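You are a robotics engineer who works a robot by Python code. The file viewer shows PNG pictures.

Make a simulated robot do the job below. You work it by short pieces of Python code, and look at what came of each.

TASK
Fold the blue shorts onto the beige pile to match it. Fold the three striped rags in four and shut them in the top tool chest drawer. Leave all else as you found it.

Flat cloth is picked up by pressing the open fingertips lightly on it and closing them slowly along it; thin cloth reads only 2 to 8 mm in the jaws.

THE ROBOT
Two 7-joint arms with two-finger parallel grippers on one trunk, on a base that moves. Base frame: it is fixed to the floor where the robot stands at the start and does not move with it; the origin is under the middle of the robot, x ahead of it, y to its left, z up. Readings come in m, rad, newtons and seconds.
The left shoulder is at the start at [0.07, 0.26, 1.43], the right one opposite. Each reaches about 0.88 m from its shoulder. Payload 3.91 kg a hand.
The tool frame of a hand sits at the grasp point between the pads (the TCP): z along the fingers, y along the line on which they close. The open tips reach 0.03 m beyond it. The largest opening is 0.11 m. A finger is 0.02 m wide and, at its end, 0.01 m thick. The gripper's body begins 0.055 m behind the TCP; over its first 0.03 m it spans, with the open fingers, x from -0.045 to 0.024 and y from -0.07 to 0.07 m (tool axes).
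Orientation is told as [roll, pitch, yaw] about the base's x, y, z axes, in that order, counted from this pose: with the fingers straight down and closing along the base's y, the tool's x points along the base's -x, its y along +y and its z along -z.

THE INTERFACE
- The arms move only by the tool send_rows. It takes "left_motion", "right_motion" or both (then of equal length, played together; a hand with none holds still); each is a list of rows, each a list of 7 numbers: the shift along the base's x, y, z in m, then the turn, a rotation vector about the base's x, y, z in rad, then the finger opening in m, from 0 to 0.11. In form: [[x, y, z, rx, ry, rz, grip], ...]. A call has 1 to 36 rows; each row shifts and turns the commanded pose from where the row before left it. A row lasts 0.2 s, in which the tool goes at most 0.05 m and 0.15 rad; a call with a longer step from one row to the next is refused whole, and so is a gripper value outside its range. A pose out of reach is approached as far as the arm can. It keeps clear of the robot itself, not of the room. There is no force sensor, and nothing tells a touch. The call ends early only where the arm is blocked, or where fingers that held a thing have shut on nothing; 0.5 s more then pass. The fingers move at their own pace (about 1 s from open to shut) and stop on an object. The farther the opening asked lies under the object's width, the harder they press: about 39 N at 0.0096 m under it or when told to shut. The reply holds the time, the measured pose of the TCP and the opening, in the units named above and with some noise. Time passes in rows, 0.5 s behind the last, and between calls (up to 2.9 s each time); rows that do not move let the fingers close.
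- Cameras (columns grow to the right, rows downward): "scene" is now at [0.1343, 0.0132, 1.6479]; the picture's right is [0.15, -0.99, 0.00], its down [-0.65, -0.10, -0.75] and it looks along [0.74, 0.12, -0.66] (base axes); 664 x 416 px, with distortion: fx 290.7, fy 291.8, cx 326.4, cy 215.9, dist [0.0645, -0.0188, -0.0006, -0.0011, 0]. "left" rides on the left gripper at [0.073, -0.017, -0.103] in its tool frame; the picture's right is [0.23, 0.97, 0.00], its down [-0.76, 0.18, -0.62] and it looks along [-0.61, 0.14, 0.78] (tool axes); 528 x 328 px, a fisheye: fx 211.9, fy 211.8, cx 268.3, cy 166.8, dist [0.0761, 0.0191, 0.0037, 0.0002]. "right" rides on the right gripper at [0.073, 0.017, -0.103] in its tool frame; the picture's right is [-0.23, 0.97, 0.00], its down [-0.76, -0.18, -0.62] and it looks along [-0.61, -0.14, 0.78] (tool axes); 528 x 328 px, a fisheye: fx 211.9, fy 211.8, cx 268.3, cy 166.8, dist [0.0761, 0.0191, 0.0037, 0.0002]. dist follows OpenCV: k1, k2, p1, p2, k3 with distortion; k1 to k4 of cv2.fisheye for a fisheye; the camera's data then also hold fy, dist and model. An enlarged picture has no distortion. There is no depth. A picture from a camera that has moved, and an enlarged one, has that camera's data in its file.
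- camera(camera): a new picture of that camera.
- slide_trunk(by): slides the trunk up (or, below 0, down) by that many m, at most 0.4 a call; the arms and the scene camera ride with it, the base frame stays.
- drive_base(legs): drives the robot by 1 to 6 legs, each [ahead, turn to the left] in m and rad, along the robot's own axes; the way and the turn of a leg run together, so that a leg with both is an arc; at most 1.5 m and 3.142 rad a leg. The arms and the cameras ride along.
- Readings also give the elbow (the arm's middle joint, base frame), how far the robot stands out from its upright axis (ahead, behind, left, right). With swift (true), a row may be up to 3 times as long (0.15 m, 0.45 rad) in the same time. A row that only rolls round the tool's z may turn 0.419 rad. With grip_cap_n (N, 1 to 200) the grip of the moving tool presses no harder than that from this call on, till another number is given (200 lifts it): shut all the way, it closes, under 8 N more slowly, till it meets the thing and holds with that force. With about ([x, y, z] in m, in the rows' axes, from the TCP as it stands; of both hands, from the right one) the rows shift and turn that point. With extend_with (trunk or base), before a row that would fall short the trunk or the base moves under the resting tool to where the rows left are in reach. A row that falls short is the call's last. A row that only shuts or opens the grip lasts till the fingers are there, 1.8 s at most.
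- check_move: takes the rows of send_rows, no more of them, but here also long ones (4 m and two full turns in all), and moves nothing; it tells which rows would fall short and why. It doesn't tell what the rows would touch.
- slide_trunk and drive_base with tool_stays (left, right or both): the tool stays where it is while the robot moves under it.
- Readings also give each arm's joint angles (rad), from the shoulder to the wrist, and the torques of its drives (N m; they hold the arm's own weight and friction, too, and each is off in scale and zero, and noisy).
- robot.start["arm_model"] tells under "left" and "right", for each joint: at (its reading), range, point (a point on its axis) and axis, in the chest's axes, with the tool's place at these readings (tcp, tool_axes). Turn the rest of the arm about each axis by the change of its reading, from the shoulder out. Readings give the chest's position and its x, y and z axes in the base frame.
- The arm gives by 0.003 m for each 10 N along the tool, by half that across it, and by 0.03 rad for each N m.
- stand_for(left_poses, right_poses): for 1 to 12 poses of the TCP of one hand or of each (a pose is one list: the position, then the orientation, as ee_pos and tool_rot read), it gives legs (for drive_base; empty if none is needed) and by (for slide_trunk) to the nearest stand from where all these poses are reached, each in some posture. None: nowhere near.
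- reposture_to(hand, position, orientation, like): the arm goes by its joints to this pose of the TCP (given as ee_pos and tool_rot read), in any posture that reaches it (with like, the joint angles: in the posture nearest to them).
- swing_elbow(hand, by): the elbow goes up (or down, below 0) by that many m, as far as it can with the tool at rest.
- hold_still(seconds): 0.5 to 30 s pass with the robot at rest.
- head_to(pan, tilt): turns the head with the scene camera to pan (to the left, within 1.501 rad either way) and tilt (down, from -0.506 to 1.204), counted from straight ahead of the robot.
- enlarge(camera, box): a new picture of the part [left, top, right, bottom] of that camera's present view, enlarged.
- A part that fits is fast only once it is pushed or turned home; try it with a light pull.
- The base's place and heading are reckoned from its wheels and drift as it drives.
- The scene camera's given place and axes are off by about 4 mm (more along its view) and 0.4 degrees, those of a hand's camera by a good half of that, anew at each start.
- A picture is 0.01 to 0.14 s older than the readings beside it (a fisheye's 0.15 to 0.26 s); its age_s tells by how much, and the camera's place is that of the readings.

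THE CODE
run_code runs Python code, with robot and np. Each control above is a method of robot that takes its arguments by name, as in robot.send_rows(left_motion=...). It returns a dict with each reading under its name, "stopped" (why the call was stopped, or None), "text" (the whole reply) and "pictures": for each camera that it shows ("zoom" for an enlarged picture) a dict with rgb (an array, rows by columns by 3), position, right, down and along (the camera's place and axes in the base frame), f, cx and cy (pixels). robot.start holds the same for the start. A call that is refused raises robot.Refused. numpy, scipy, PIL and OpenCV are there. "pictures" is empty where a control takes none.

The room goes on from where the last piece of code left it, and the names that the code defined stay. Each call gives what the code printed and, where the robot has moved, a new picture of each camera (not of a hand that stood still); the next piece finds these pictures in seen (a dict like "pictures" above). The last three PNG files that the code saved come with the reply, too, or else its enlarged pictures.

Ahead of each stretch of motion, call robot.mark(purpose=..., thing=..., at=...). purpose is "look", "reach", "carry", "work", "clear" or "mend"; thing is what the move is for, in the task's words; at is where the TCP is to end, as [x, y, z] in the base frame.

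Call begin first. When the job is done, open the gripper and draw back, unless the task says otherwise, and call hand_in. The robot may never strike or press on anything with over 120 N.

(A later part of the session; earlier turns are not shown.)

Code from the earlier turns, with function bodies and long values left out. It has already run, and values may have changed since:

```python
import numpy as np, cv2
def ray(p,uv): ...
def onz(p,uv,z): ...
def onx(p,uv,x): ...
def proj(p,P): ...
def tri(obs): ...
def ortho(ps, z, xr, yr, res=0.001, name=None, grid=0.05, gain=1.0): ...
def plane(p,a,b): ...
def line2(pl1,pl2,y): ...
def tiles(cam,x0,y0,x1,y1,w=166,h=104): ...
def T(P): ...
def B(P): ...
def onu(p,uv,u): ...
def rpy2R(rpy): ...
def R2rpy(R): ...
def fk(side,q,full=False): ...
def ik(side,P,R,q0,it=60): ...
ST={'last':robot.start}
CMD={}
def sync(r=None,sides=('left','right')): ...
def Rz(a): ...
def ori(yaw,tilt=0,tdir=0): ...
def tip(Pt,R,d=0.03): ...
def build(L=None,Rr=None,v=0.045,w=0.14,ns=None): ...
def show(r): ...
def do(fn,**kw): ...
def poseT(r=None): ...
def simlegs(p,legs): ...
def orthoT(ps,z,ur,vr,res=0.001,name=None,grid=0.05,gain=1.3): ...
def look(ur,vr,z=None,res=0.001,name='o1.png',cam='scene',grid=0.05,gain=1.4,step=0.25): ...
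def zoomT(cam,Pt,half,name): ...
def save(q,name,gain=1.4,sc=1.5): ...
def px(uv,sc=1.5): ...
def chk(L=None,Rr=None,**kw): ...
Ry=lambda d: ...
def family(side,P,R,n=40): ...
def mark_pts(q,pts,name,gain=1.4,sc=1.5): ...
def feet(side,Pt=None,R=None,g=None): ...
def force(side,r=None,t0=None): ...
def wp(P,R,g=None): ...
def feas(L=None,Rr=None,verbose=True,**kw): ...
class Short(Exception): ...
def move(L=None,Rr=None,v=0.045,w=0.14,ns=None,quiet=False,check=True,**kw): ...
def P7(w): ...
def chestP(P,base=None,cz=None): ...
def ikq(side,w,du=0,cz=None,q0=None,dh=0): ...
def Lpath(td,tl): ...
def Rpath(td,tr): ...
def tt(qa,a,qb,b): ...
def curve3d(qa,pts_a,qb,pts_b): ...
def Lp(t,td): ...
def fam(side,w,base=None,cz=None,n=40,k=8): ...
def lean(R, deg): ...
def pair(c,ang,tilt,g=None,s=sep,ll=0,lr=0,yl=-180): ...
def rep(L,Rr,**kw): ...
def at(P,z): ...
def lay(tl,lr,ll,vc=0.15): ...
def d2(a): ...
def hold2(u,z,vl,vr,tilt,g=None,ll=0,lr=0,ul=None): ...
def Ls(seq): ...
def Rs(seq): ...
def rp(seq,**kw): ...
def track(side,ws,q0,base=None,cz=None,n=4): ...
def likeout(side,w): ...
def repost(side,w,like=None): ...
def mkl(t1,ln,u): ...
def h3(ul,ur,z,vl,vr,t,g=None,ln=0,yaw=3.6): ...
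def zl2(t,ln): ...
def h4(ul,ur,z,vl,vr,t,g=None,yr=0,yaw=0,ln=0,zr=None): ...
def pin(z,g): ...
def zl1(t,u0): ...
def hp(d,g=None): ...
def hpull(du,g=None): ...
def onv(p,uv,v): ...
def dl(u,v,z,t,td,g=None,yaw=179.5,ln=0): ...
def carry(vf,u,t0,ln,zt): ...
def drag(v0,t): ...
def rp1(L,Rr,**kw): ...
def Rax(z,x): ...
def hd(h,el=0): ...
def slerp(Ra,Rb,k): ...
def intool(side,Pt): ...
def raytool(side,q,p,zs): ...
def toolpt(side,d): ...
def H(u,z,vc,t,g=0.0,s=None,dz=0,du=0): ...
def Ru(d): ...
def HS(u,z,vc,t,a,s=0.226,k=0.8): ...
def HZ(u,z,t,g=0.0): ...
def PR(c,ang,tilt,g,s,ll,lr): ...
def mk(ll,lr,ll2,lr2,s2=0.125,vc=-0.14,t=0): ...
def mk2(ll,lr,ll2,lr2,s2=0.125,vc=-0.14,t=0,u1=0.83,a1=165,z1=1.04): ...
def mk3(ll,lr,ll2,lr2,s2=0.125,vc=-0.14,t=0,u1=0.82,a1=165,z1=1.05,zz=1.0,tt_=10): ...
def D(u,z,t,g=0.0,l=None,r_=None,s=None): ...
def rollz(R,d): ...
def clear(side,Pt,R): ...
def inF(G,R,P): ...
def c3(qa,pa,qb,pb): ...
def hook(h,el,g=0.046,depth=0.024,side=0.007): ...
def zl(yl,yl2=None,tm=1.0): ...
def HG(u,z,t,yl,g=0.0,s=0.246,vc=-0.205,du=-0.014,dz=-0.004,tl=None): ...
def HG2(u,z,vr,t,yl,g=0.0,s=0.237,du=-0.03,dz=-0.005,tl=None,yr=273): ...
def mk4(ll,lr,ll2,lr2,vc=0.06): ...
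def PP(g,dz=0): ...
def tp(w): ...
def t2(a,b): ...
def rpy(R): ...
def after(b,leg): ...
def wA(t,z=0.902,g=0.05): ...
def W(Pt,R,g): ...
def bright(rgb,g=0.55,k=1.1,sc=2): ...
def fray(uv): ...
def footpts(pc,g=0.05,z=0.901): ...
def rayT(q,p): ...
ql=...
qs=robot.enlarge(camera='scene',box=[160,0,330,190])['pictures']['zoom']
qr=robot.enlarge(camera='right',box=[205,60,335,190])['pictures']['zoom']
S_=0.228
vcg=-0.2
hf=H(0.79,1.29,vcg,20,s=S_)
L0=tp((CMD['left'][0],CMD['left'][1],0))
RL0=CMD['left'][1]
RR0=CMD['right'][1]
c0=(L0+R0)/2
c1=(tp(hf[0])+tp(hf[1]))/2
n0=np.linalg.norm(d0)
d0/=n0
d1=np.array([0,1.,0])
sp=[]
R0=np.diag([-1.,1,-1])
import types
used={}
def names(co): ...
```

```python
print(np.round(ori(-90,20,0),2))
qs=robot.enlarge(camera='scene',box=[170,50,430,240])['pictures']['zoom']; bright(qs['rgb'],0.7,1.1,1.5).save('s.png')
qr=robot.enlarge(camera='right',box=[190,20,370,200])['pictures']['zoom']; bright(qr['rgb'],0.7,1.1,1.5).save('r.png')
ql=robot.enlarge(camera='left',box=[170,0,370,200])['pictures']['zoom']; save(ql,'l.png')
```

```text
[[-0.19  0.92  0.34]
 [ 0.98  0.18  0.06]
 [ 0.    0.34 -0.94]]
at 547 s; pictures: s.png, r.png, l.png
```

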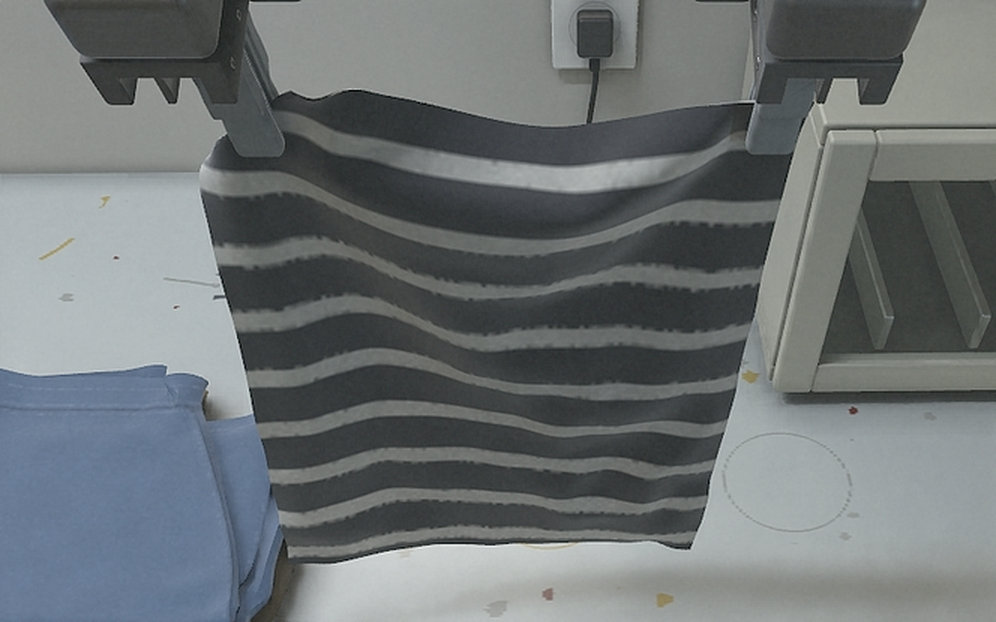

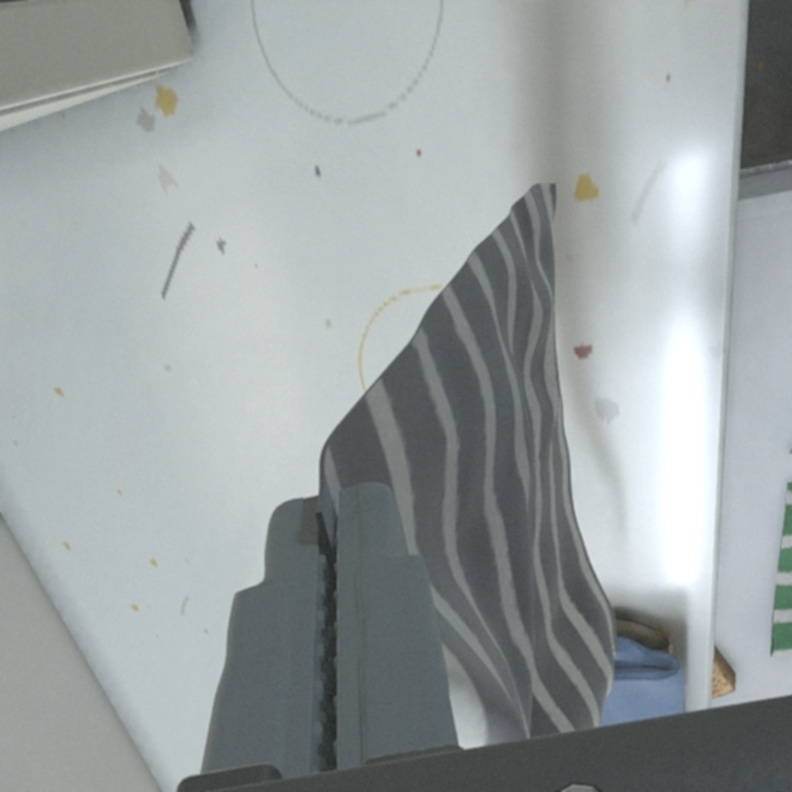

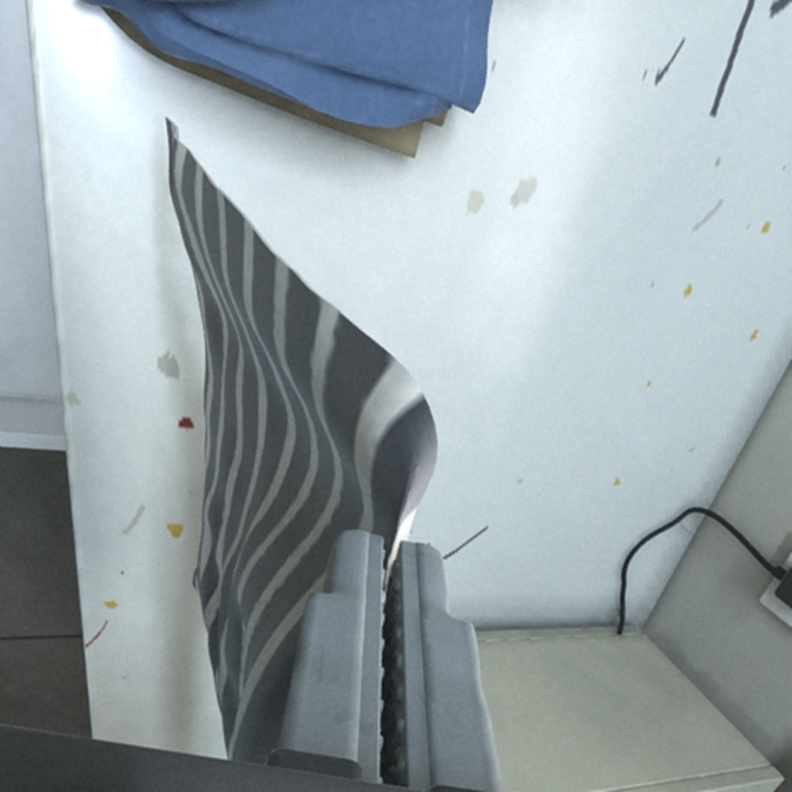

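```python
print('LL',tt(qs,(289,561),ql,(167,118)))
print('LR',tt(qs,(692,548),qr,(553,184)))
print('L s2',tt(qs,(202,182),ql,(410,380)))
print('L s3',tt(qs,(218,255),ql,(330,305)))
print('R s2',tt(qs,(779,210),qr,(372,388)))
print('R s3',tt(qs,(766,280),qr,(420,332)))
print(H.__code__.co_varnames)
h_=H(0.8,1.2,-0.2,20,s=0.23,dz=0.02,du=0.01); print(np.round(tp(h_[0]),3),np.round(tp(h_[1]),3))
```

```text
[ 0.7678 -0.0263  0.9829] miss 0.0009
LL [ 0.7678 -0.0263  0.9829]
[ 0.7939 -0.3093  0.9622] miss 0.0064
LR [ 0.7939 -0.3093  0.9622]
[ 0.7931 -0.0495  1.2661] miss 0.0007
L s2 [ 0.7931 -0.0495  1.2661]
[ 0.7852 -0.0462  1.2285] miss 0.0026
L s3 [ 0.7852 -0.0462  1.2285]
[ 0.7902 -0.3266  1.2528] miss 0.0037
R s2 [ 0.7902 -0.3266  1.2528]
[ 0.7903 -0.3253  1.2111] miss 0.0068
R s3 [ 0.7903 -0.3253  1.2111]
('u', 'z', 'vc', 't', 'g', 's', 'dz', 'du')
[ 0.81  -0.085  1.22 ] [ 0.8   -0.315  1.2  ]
at 547 s; pictures: none, as the robot has not moved
```

```python
S_=0.238; vcg=-0.206
zl=[H(0.775,1.268,vcg,20,s=S_,dz=-0.017,du=0.006),
    H(0.79,1.215,vcg,24,s=S_,dz=-0.017,du=0.004),
    H(0.835,1.165,vcg,30,s=S_,dz=-0.016,du=-0.002),
    H(0.90,1.10,vcg,36,s=S_,dz=-0.015,du=-0.006),
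    H(0.97,1.04,vcg,42,s=S_,dz=-0.013,du=-0.009),
    H(1.025,0.997,vcg,46,s=S_,dz=-0.011,du=-0.012)]
ok=feas([s[0] for s in zl],[s[1] for s in zl]); print(ok)
if ok:
    robot.mark(purpose="work",thing="grey striped rag",at=[float(x) for x in zl[-1][0][0]])
    r=move([s[0] for s in zl],[s[1] for s in zl],v=0.028,w=0.12)
    look((0.70,1.08),(-0.42,0.02),z=0.902,res=0.0006,name='o1.png')
```

```text
True
t=551.0 stopped=None base=[0.2929, -0.1772, 0.187] chestz=1.346
 left tipT=[ 1.0109 -0.0853  0.9867] err=[-0.0024  0.0014  0.0008] gap=0.0025 q=[ 1.58  0.23 -2.17  1.31 -0.61 -0.56  1.05] elbowT=[0.7  0.09 1.33]
 right tipT=[ 1.0244 -0.3231  0.9981] err=[-0.001   0.0019  0.0011] gap=0.0019 q=[ 1.58  0.08 -2.16  1.16 -0.68 -0.5   1.09] elbowT=[ 0.7  -0.49  1.33]
at 551 s; pictures: scene, right, left, o1.png
```

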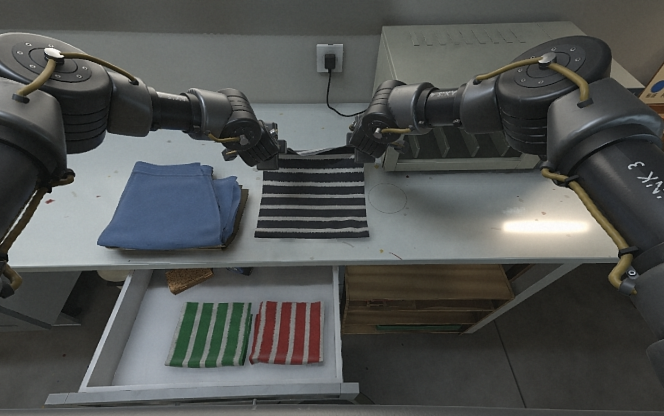

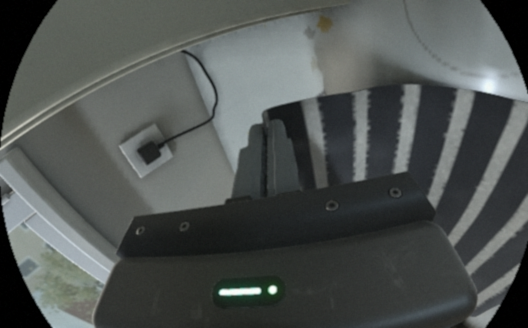

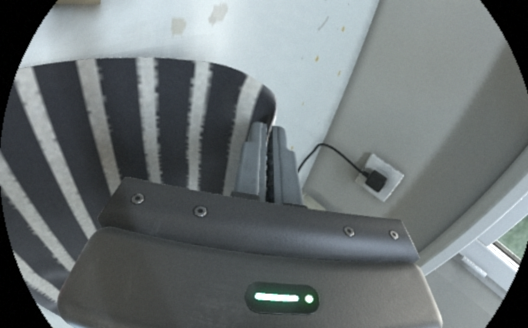

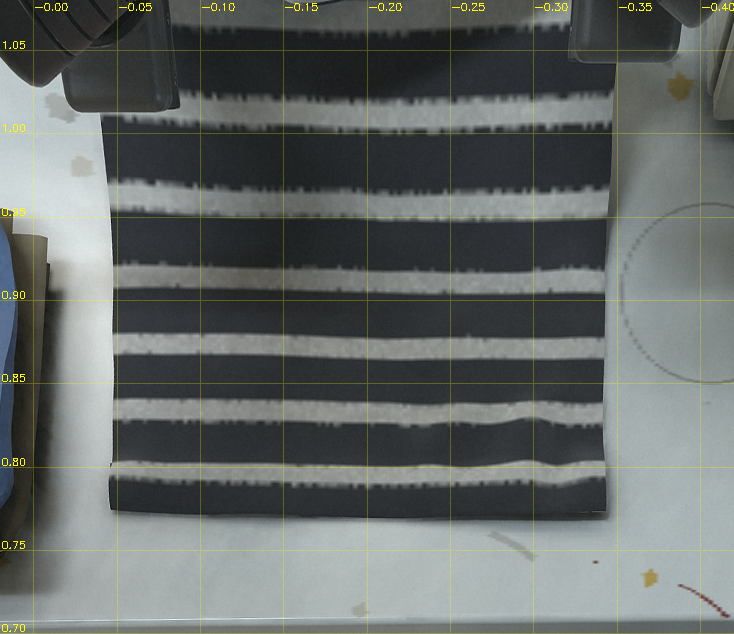

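```python
qs=robot.enlarge(camera='scene',box=[245,135,385,245])['pictures']['zoom']; bright(qs['rgb'],0.6,1.1,2).save('s.png')
q1=robot.enlarge(camera='scene',box=[245,210,310,245])['pictures']['zoom']; bright(q1['rgb'],0.55,1.1,1.5).save('s1.png')
q2=robot.enlarge(camera='scene',box=[320,210,385,245])['pictures']['zoom']; bright(q2['rgb'],0.55,1.1,1.5).save('s2.png')
```

```text
at 551 s; pictures: s.png, s1.png, s2.png
```

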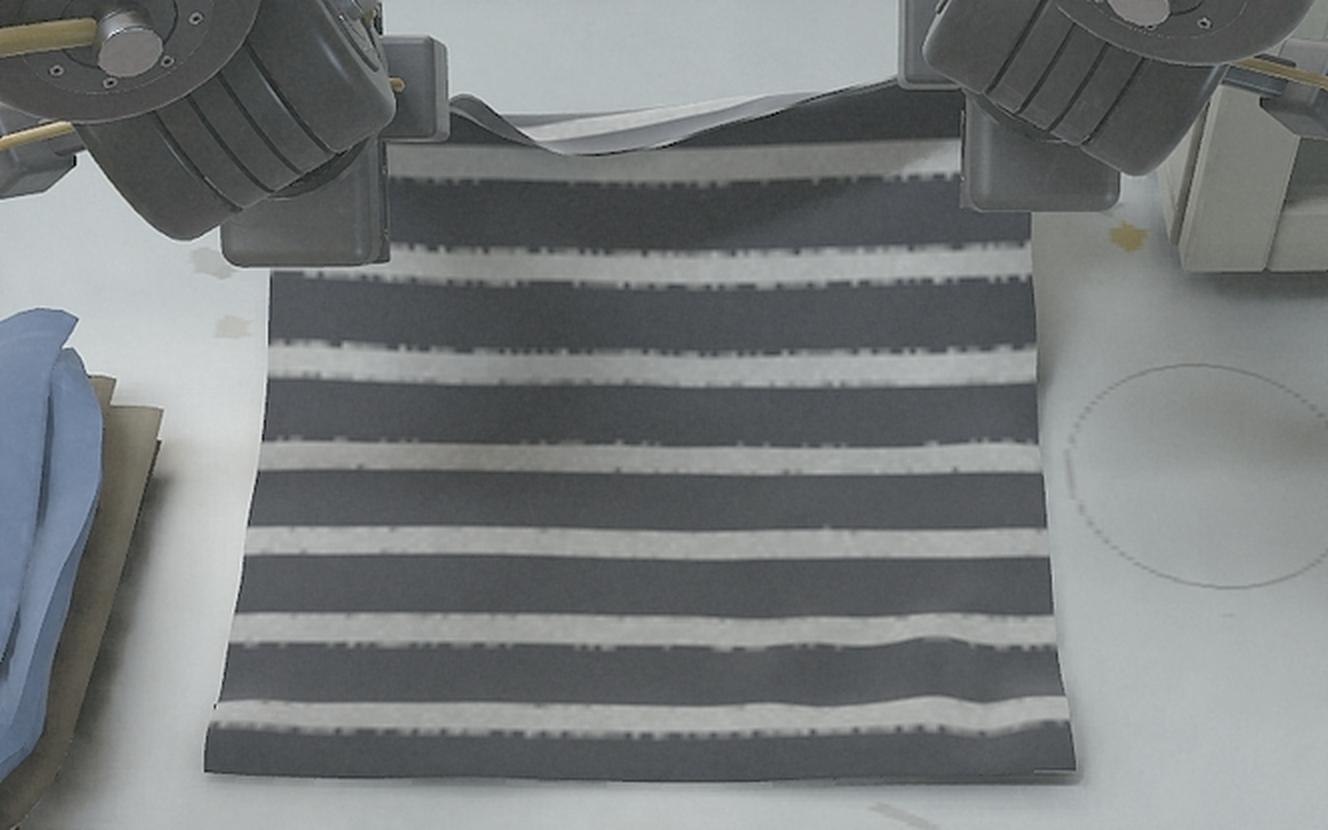

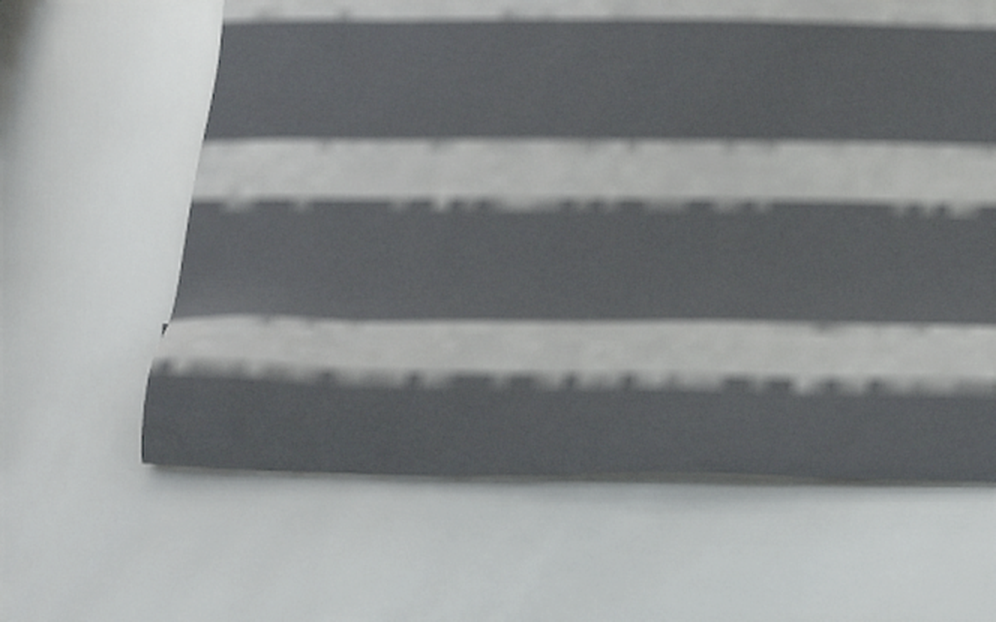

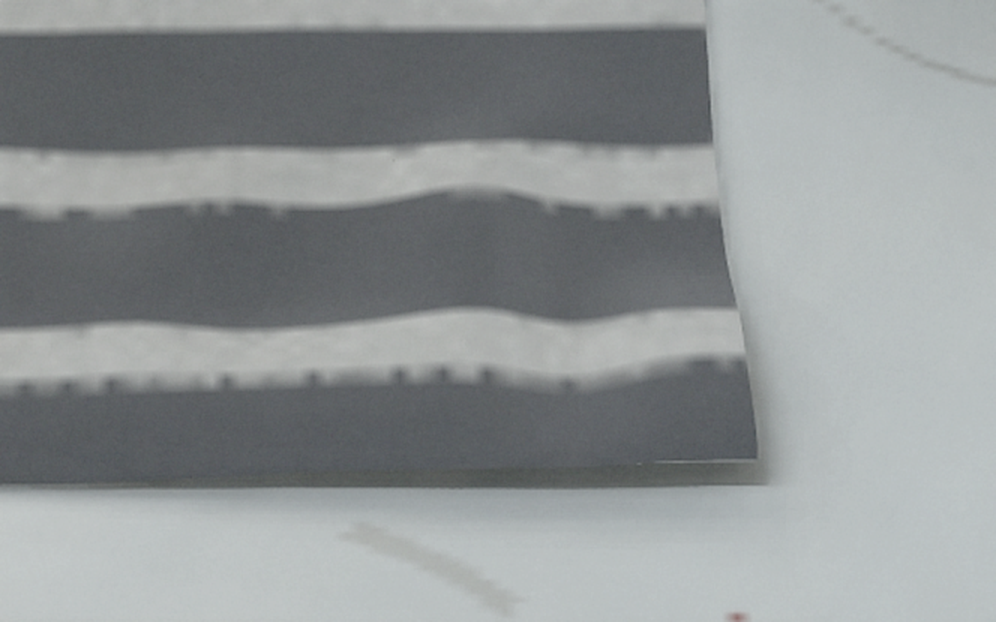

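```python
zm=[H(1.032,1.04,vcg,46,s=S_,dz=-0.012,du=-0.011),H(1.032,1.088,vcg,44,s=S_,dz=-0.013,du=-0.009)]
ok=feas([s[0] for s in zm],[s[1] for s in zm]); print(ok)
for w_ in zm:
    P_,R_,_=w_[1]; print('right cam',np.round(T(P_+R_@np.array([0.073,0.017,-0.103])),3))
if ok:
    robot.mark(purpose="mend",thing="grey striped rag",at=[float(x) for x in zm[-1][0][0]])
    r=move([s[0] for s in zm],[s[1] for s in zm],v=0.02,w=0.12)
    look((0.70,1.08),(-0.42,0.02),z=0.902,res=0.0006,name='o1.png')
```

```text
True
right cam [ 0.925 -0.398  1.12 ]
right cam [ 0.927 -0.398  1.172]
t=552.9 stopped=None base=[0.2929, -0.1772, 0.187] chestz=1.344
 left tipT=[ 1.0199 -0.0847  1.076 ] err=[-0.0035  0.0018  0.001 ] gap=0.0025 q=[ 1.74  0.25 -2.09  1.35 -0.79 -0.43  1.09] elbowT=[0.7  0.1  1.39]
 right tipT=[ 1.0306 -0.3232  1.0885] err=[-0.0018  0.0015  0.0004] gap=0.0019 q=[ 1.74  0.1  -2.08  1.2  -0.84 -0.37  1.12] elbowT=[ 0.7  -0.5   1.39]
at 553 s; pictures: scene, right, left, o1.png
```

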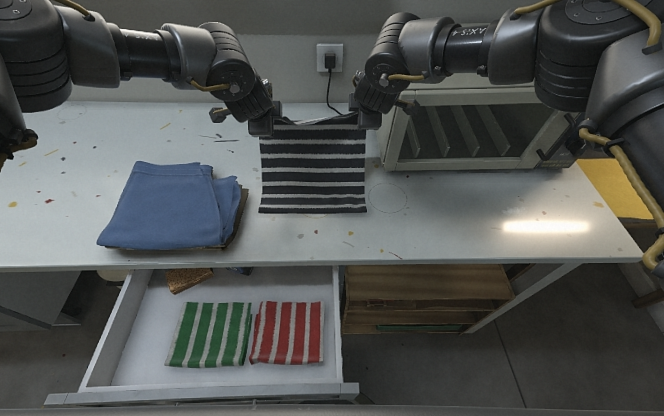

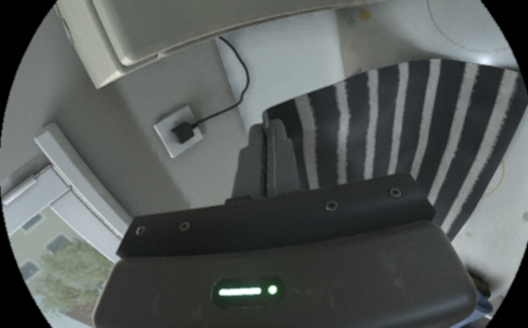

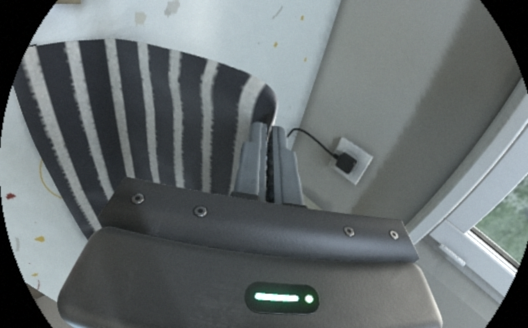

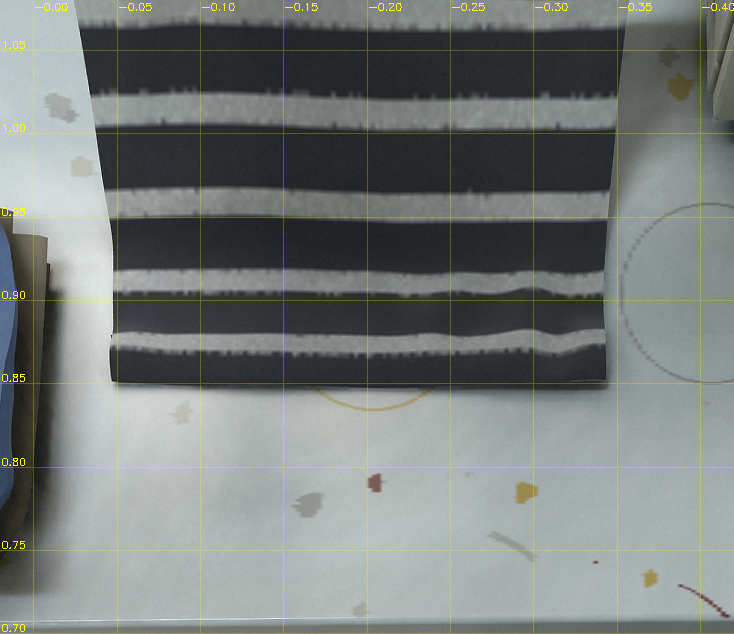

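```python
zb_=[H(0.98,1.18,vcg,38,s=S_,dz=-0.015,du=-0.005),H(0.89,1.265,vcg,29,s=S_,dz=-0.017,du=0.0),H(0.80,1.28,vcg,23,s=S_,dz=-0.017,du=0.004),H(0.755,1.268,vcg,20,s=S_,dz=-0.017,du=0.006)]
ok=feas([s[0] for s in zb_],[s[1] for s in zb_]); print(ok)
if ok:
    robot.mark(purpose="mend",thing="grey striped rag",at=[float(x) for x in zb_[-1][0][0]])
    r=move([s[0] for s in zb_],[s[1] for s in zb_],v=0.035,w=0.12)
    qs=robot.enlarge(camera='scene',box=[205,150,405,275])['pictures']['zoom']; bright(qs['rgb'],0.6,1.1,1.5).save('s.png')
    qr=robot.enlarge(camera='right',box=[255,20,365,130])['pictures']['zoom']; bright(qr['rgb'],0.7,1.1,1.5).save('r.png')
    ql=robot.enlarge(camera='left',box=[175,0,285,110])['pictures']['zoom']; save(ql,'l.png')
```

```text
True
t=556.7 stopped=None base=[0.2929, -0.1772, 0.187] chestz=1.345
 left tipT=[ 0.7585 -0.0845  1.2523] err=[-0.0029  0.0021  0.0013] gap=0.0025 q=[ 2.31  0.38 -1.89  2.1  -1.24  0.22  1.71] elbowT=[0.6  0.14 1.58]
 right tipT=[ 0.754  -0.3235  1.2691] err=[-0.0014  0.0012  0.001 ] gap=0.0019 q=[ 2.33  0.24 -1.86  2.02 -1.23  0.28  1.76] elbowT=[ 0.6  -0.55  1.6 ]
at 559 s; pictures: scene, right, left, s.png, r.png, l.png
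```

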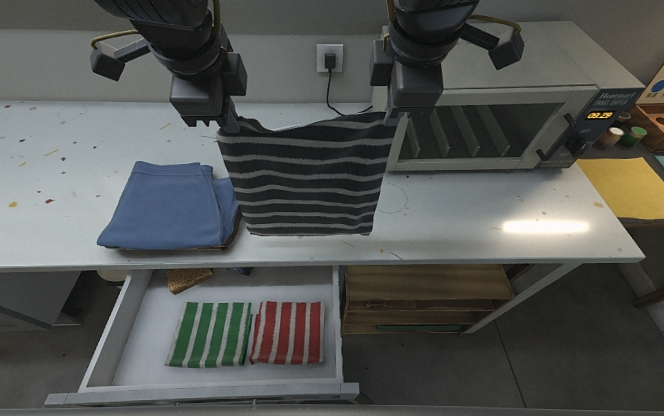

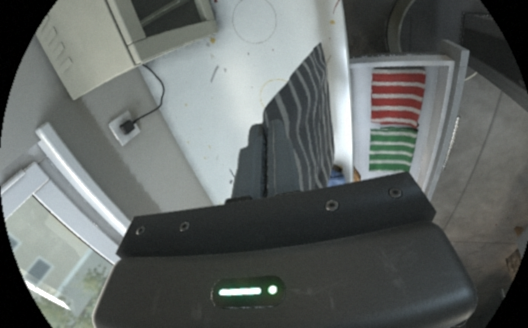

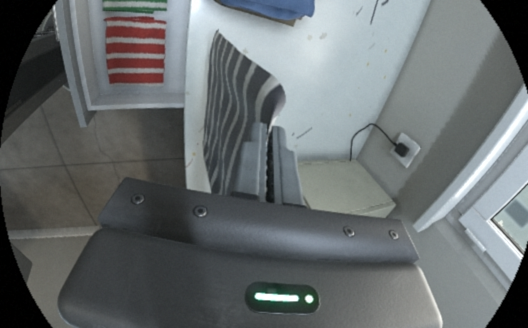

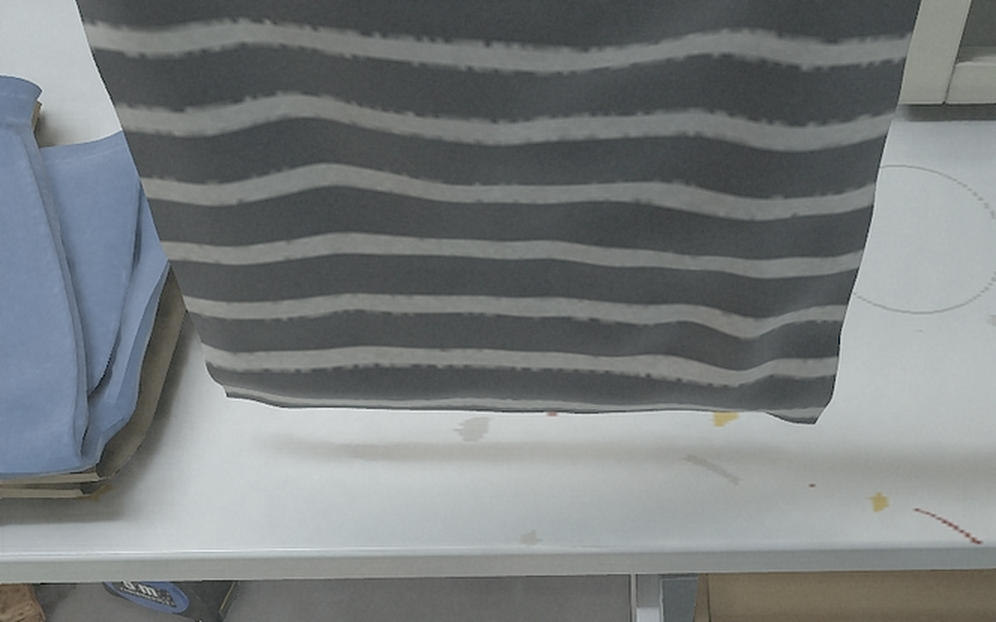

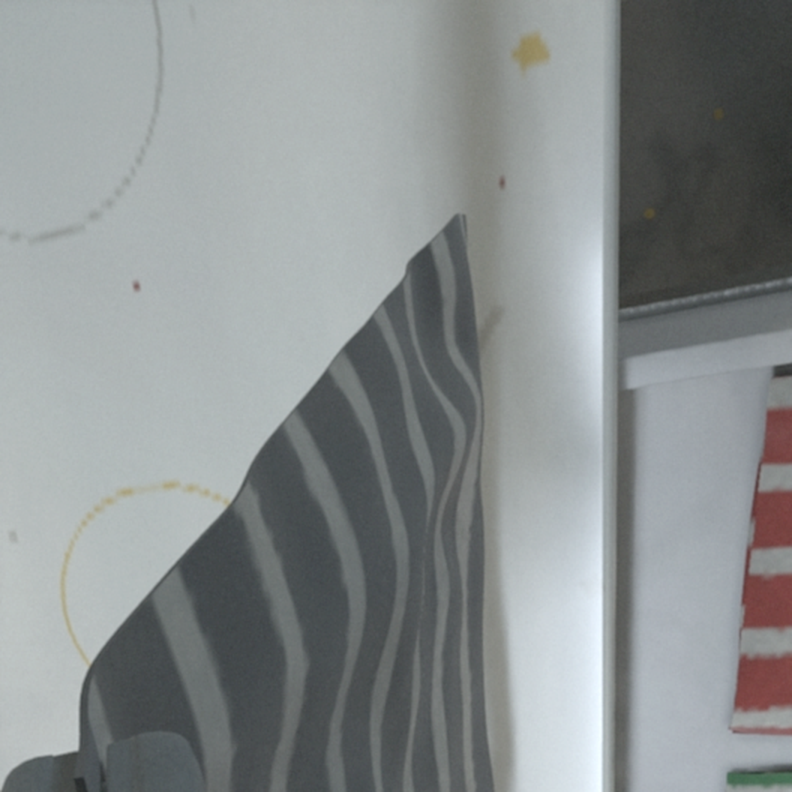

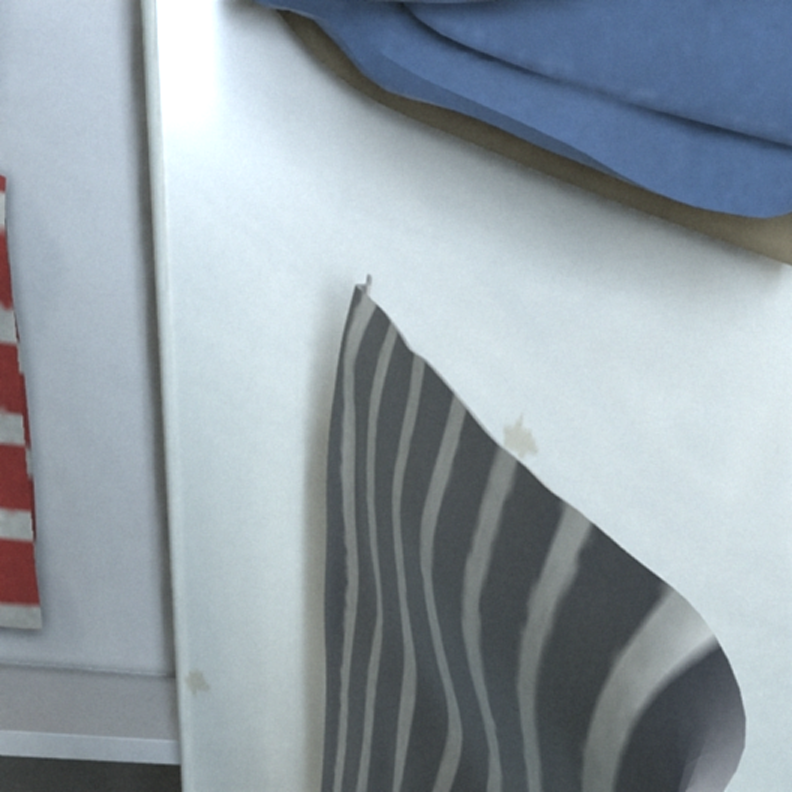

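```python
print('LL',tt(qs,(227,396),ql,(369,276)))
print('L s8',tt(qs,(203,355),ql,(372,298)))
print('LR',tt(qs,(815,423),qr,(463,214)))
print('R s8',tt(qs,(838,365),qr,(440,235)))
print('R s7',tt(qs,(842,313),qr,(408,272)))
```

```text
[ 0.7677 -0.0474  0.9473] miss 0.0029
LL [ 0.7677 -0.0474  0.9473]
[ 0.7609 -0.0477  0.9933] miss 0.0013
L s8 [ 0.7609 -0.0477  0.9933]
[ 0.7517 -0.3331  0.9482] miss 0.0017
LR [ 0.7517 -0.3331  0.9482]
[ 0.7506 -0.3371  0.9997] miss 0.0023
R s8 [ 0.7506 -0.3371  0.9997]
[ 0.754  -0.3352  1.0342] miss 0.0009
R s7 [ 0.754  -0.3352  1.0342]
at 559 s; pictures: none, as the robot has not moved
```

```python
z1_=[H(0.762,1.224,vcg,21,s=S_,dz=-0.017,du=0.004),H(0.785,1.209,vcg,23,s=S_,dz=-0.017,du=0.003),H(0.835,1.201,vcg,27,s=S_,dz=-0.017,du=0.0),H(0.865,1.175,vcg,30,s=S_,dz=-0.016,du=-0.002)]
ok=feas([s[0] for s in z1_],[s[1] for s in z1_]); print(ok)
if ok:
    robot.mark(purpose="work",thing="grey striped rag",at=[float(x) for x in zl[-1][0][0]])
    r=move([s[0] for s in z1_],[s[1] for s in z1_],v=0.02,w=0.12)
    qs=robot.enlarge(camera='scene',box=[225,170,395,270])['pictures']['zoom']; bright(qs['rgb'],0.6,1.1,1.5).save('s.png')
```

```text
True
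t=563.1 stopped=None base=[0.2929, -0.1772, 0.187] chestz=1.344
 left tipT=[ 0.8614 -0.085   1.16  ] err=[-0.0019  0.0017  0.001 ] gap=0.0025 q=[ 2.06  0.33 -2.03  1.9  -1.13 -0.18  1.54] elbowT=[0.66 0.13 1.5 ]
 right tipT=[ 0.8645 -0.3244  1.1756] err=[-0.0006  0.0006  0.0006] gap=0.0019 q=[ 2.1   0.18 -2.04  1.81 -1.11 -0.1   1.6 ] elbowT=[ 0.66 -0.53  1.52]
at 563 s; pictures: scene, right, left, s.png
```

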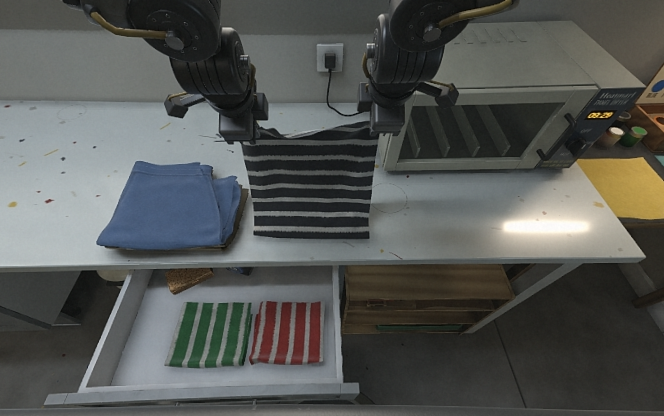

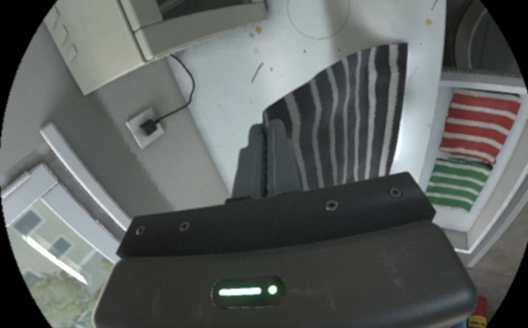

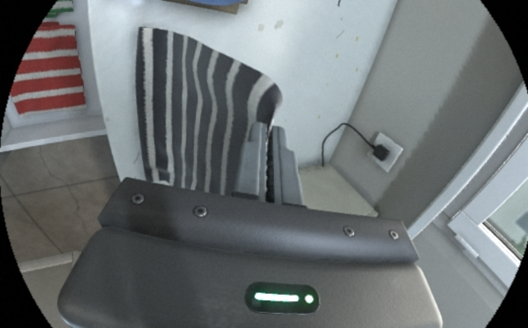

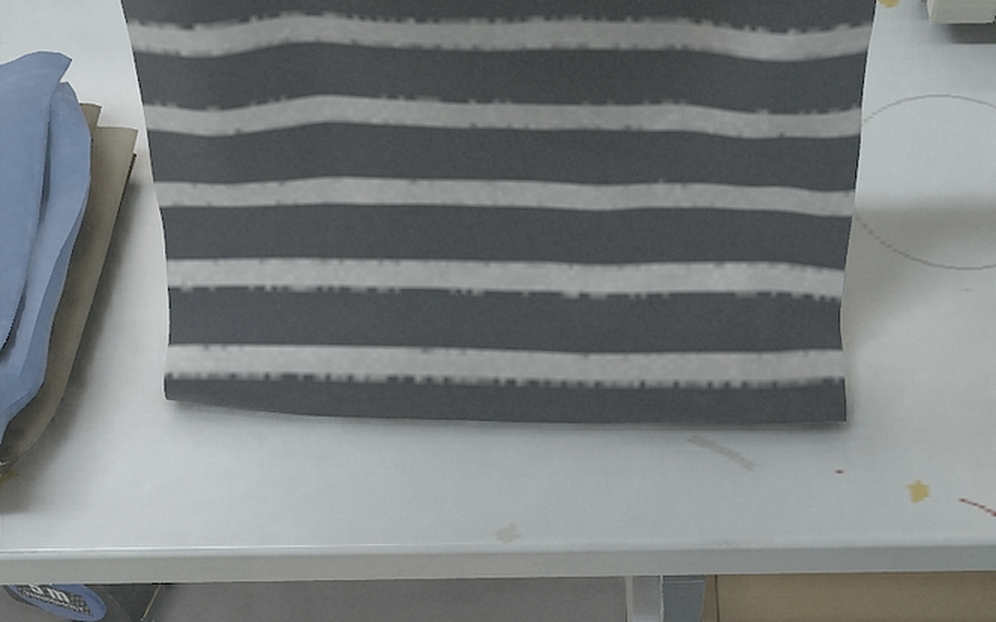

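```python
def Hg(u,z,t,k=0.0,**kw): return H(u,z,vcg,t,s=S_,dz=-0.017+0.006*k,du=0.005-0.016*k,**kw)
ze=[Hg(0.80,1.24,24),Hg(0.70,1.245,18),Hg(0.668,1.23,16),Hg(0.668,1.175,16)]
zf=[Hg(0.74,1.168,21),Hg(0.83,1.15,29,0.3),Hg(0.91,1.12,36,0.6),Hg(0.965,1.088,41,0.8)]
ok=feas([s[0] for s in ze+zf],[s[1] for s in ze+zf]); print(ok)
if ok:
    robot.mark(purpose="mend",thing="grey striped rag",at=[float(x) for x in zf[-1][0][0]])
    r=move([s[0] for s in ze],[s[1] for s in ze],v=0.028,w=0.12)
    qr=robot.enlarge(camera='right',box=[225,10,385,170])['pictures']['zoom']; bright(qr['rgb'],0.7,1.1,1.5).save('r.png')
    ql=robot.enlarge(camera='left',box=[155,0,315,160])['pictures']['zoom']; save(ql,'l.png')
```

```text
True
t=567.1 stopped=None base=[0.293, -0.1772, 0.187] chestz=1.344
 left tipT=[ 0.6724 -0.0851  1.158 ] err=[-0.001   0.0019 -0.    ] gap=0.0025 q=[ 2.17  0.33 -1.9   2.44 -1.2   0.03  2.07] elbowT=[0.64 0.12 1.54]
 right tipT=[ 0.669  -0.3244  1.1752] err=[0.0008 0.0007 0.0002] gap=0.0019 q=[ 2.21  0.18 -1.85  2.35 -1.17  0.1   2.13] elbowT=[ 0.63 -0.53  1.56]
at 567 s; pictures: scene, right, left, r.png, l.png
```

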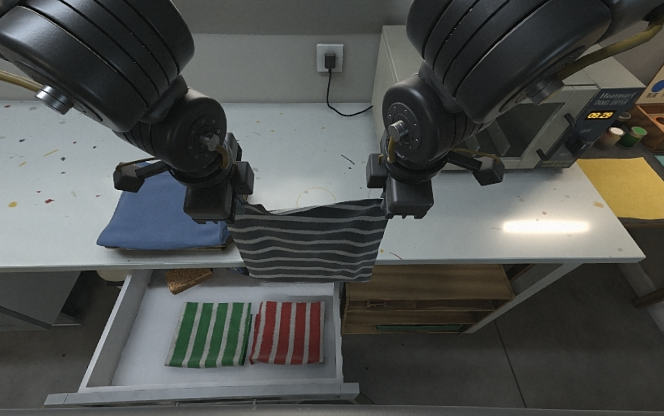

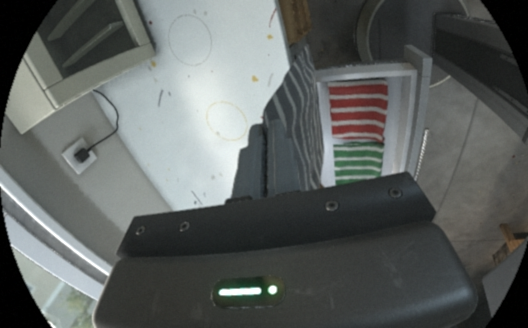

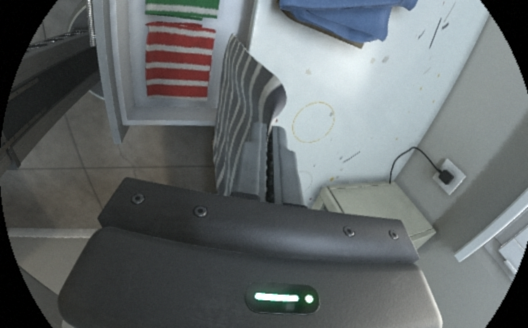

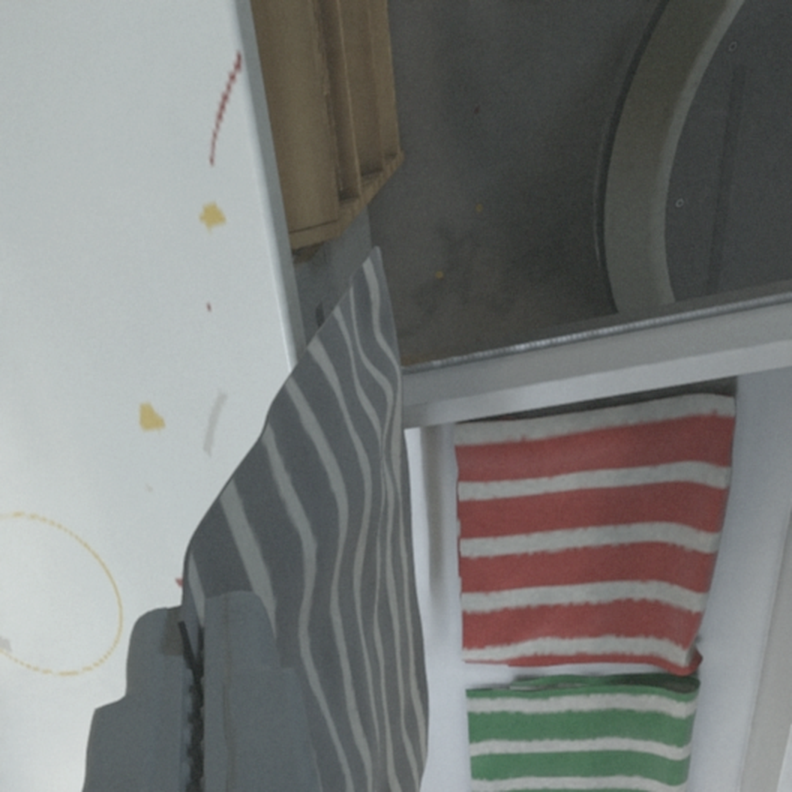

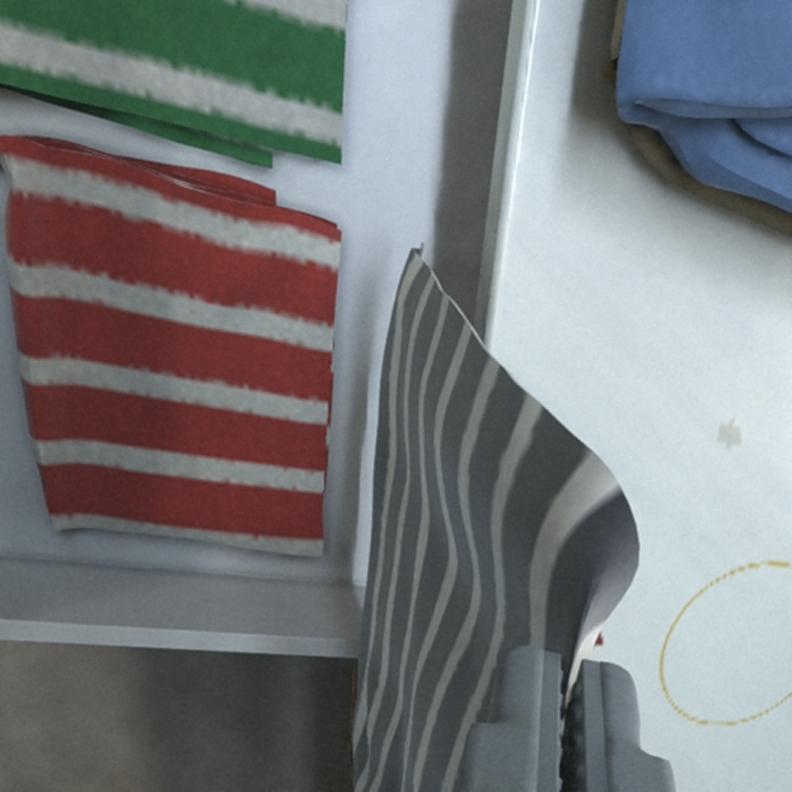

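```python
ql_dr=ql; qr_dr=qr
robot.mark(purpose="work",thing="grey striped rag",at=[float(x) for x in zf[-1][0][0]])
r=move([s[0] for s in zf],[s[1] for s in zf],v=0.025,w=0.12)
qs=robot.enlarge(camera='scene',box=[225,170,395,275])['pictures']['zoom']; bright(qs['rgb'],0.6,1.1,1.5).save('s.png')
look((0.68,1.0),(-0.42,0.02),z=0.902,res=0.0006,name='o1.png')
```

```text
t=571.5 stopped=None base=[0.2929, -0.1772, 0.187] chestz=1.345
 left tipT=[ 0.9566 -0.0852  1.0762] err=[-0.0009  0.0016  0.0005] gap=0.0025 q=[ 1.81  0.28 -2.12  1.61 -0.9  -0.48  1.3 ] elbowT=[0.69 0.11 1.42]
 right tipT=[ 0.9644 -0.3241  1.0888] err=[-0.0007  0.0009  0.0008] gap=0.0019 q=[ 1.84  0.12 -2.15  1.5  -0.91 -0.4   1.37] elbowT=[ 0.69 -0.51  1.43]
at 572 s; pictures: scene, right, left, s.png, o1.png
```

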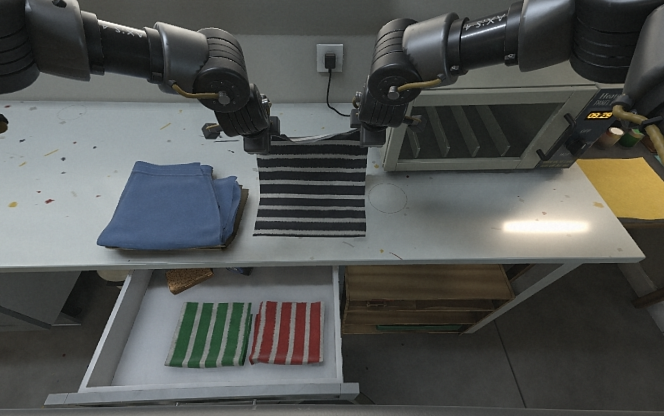

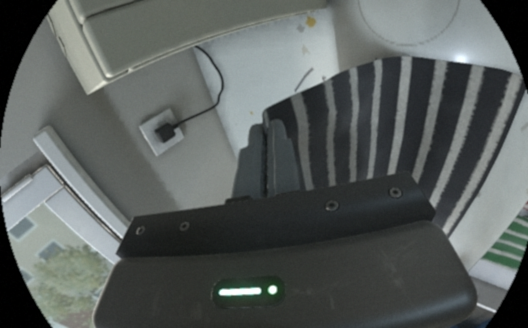

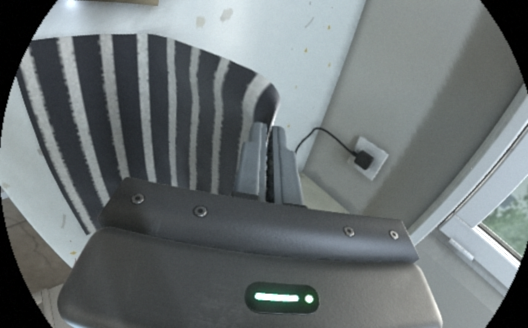

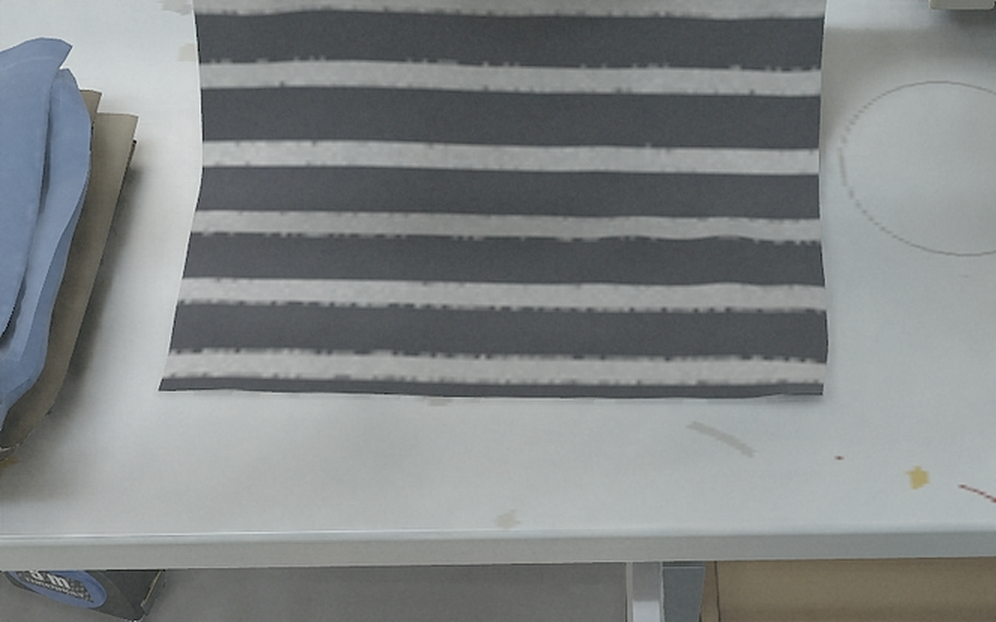

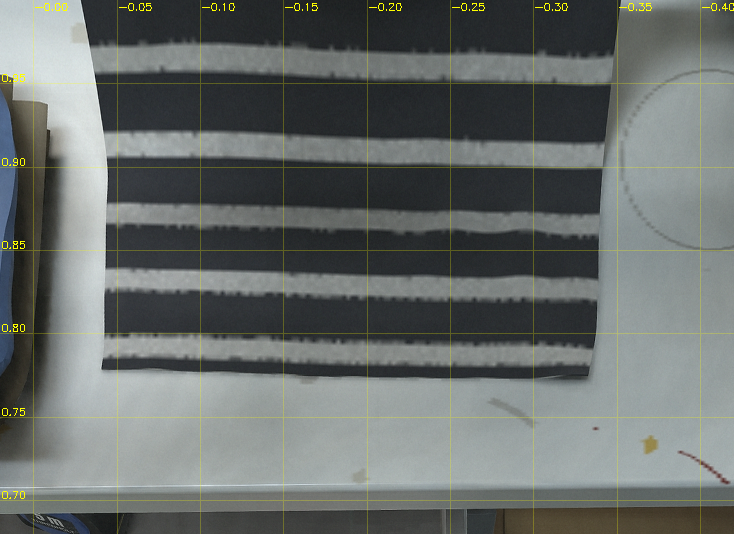

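```python
def H2(u,z,t,du,dz,vl,vr,gl=0.0,gr=0.0,tl=None):
    return (W([u+du,vl,z+dz],ori(-90,t if tl is None else tl,0),gl),W([u,vr,z],ori(90,t,0),gr))
chk_=H2(0.965,1.088,41,0,0,-0.087,-0.325); print(np.abs(chk_[1][1]-zf[-1][1][1]).max(),np.abs(chk_[0][1]-zf[-1][0][1]).max())
za=[H2(1.0,1.04,44,-0.007,-0.013,-0.084,-0.324),
    H2(1.012,1.0,46,-0.007,-0.012,-0.082,-0.322),
    H2(0.965,1.012,46,0.003,-0.015,-0.08,-0.321),
    H2(0.90,1.008,46,0.012,-0.013,-0.078,-0.32),
    H2(0.85,0.98,46,0.018,-0.008,-0.077,-0.32),
    H2(0.815,0.945,46,0.022,-0.003,-0.076,-0.32),
    H2(0.795,0.92,46,0.023,0.001,-0.075,-0.32)]
ok=feas([s[0] for s in za],[s[1] for s in za]); print(ok)
if ok:
    robot.mark(purpose="work",thing="grey striped rag",at=[float(x) for x in za[-1][0][0]])
    r=move([s[0] for s in za],[s[1] for s in za],v=0.025,w=0.12)
    look((0.68,1.02),(-0.42,0.02),z=0.908,res=0.0006,name='o1.png')
    qr=robot.enlarge(camera='right',box=[150,30,370,210])['pictures']['zoom']; bright(qr['rgb'],0.7,1.1,1.5).save('r.png')
    ql=robot.enlarge(camera='left',box=[170,30,390,210])['pictures']['zoom']; save(ql,'l.png')
```

```text
0.0 0.0
True
t=576.3 stopped=None base=[0.2929, -0.1772, 0.187] chestz=1.345
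 left tipT=[ 0.8167 -0.0734  0.9211] err=[-0.0016  0.0013  0.0001] gap=0.0025 q=[ 1.44  0.32 -2.19  1.92 -0.92 -1.13  1.5 ] elbowT=[0.69 0.12 1.28]
 right tipT=[ 0.7945 -0.319   0.9206] err=[-0.0007  0.0008  0.0006] gap=0.0019 q=[ 1.44  0.04 -2.2   1.85 -1.27 -1.08  1.96] elbowT=[ 0.7  -0.48  1.28]
at 576 s; pictures: scene, right, left, o1.png, r.png, l.png
```

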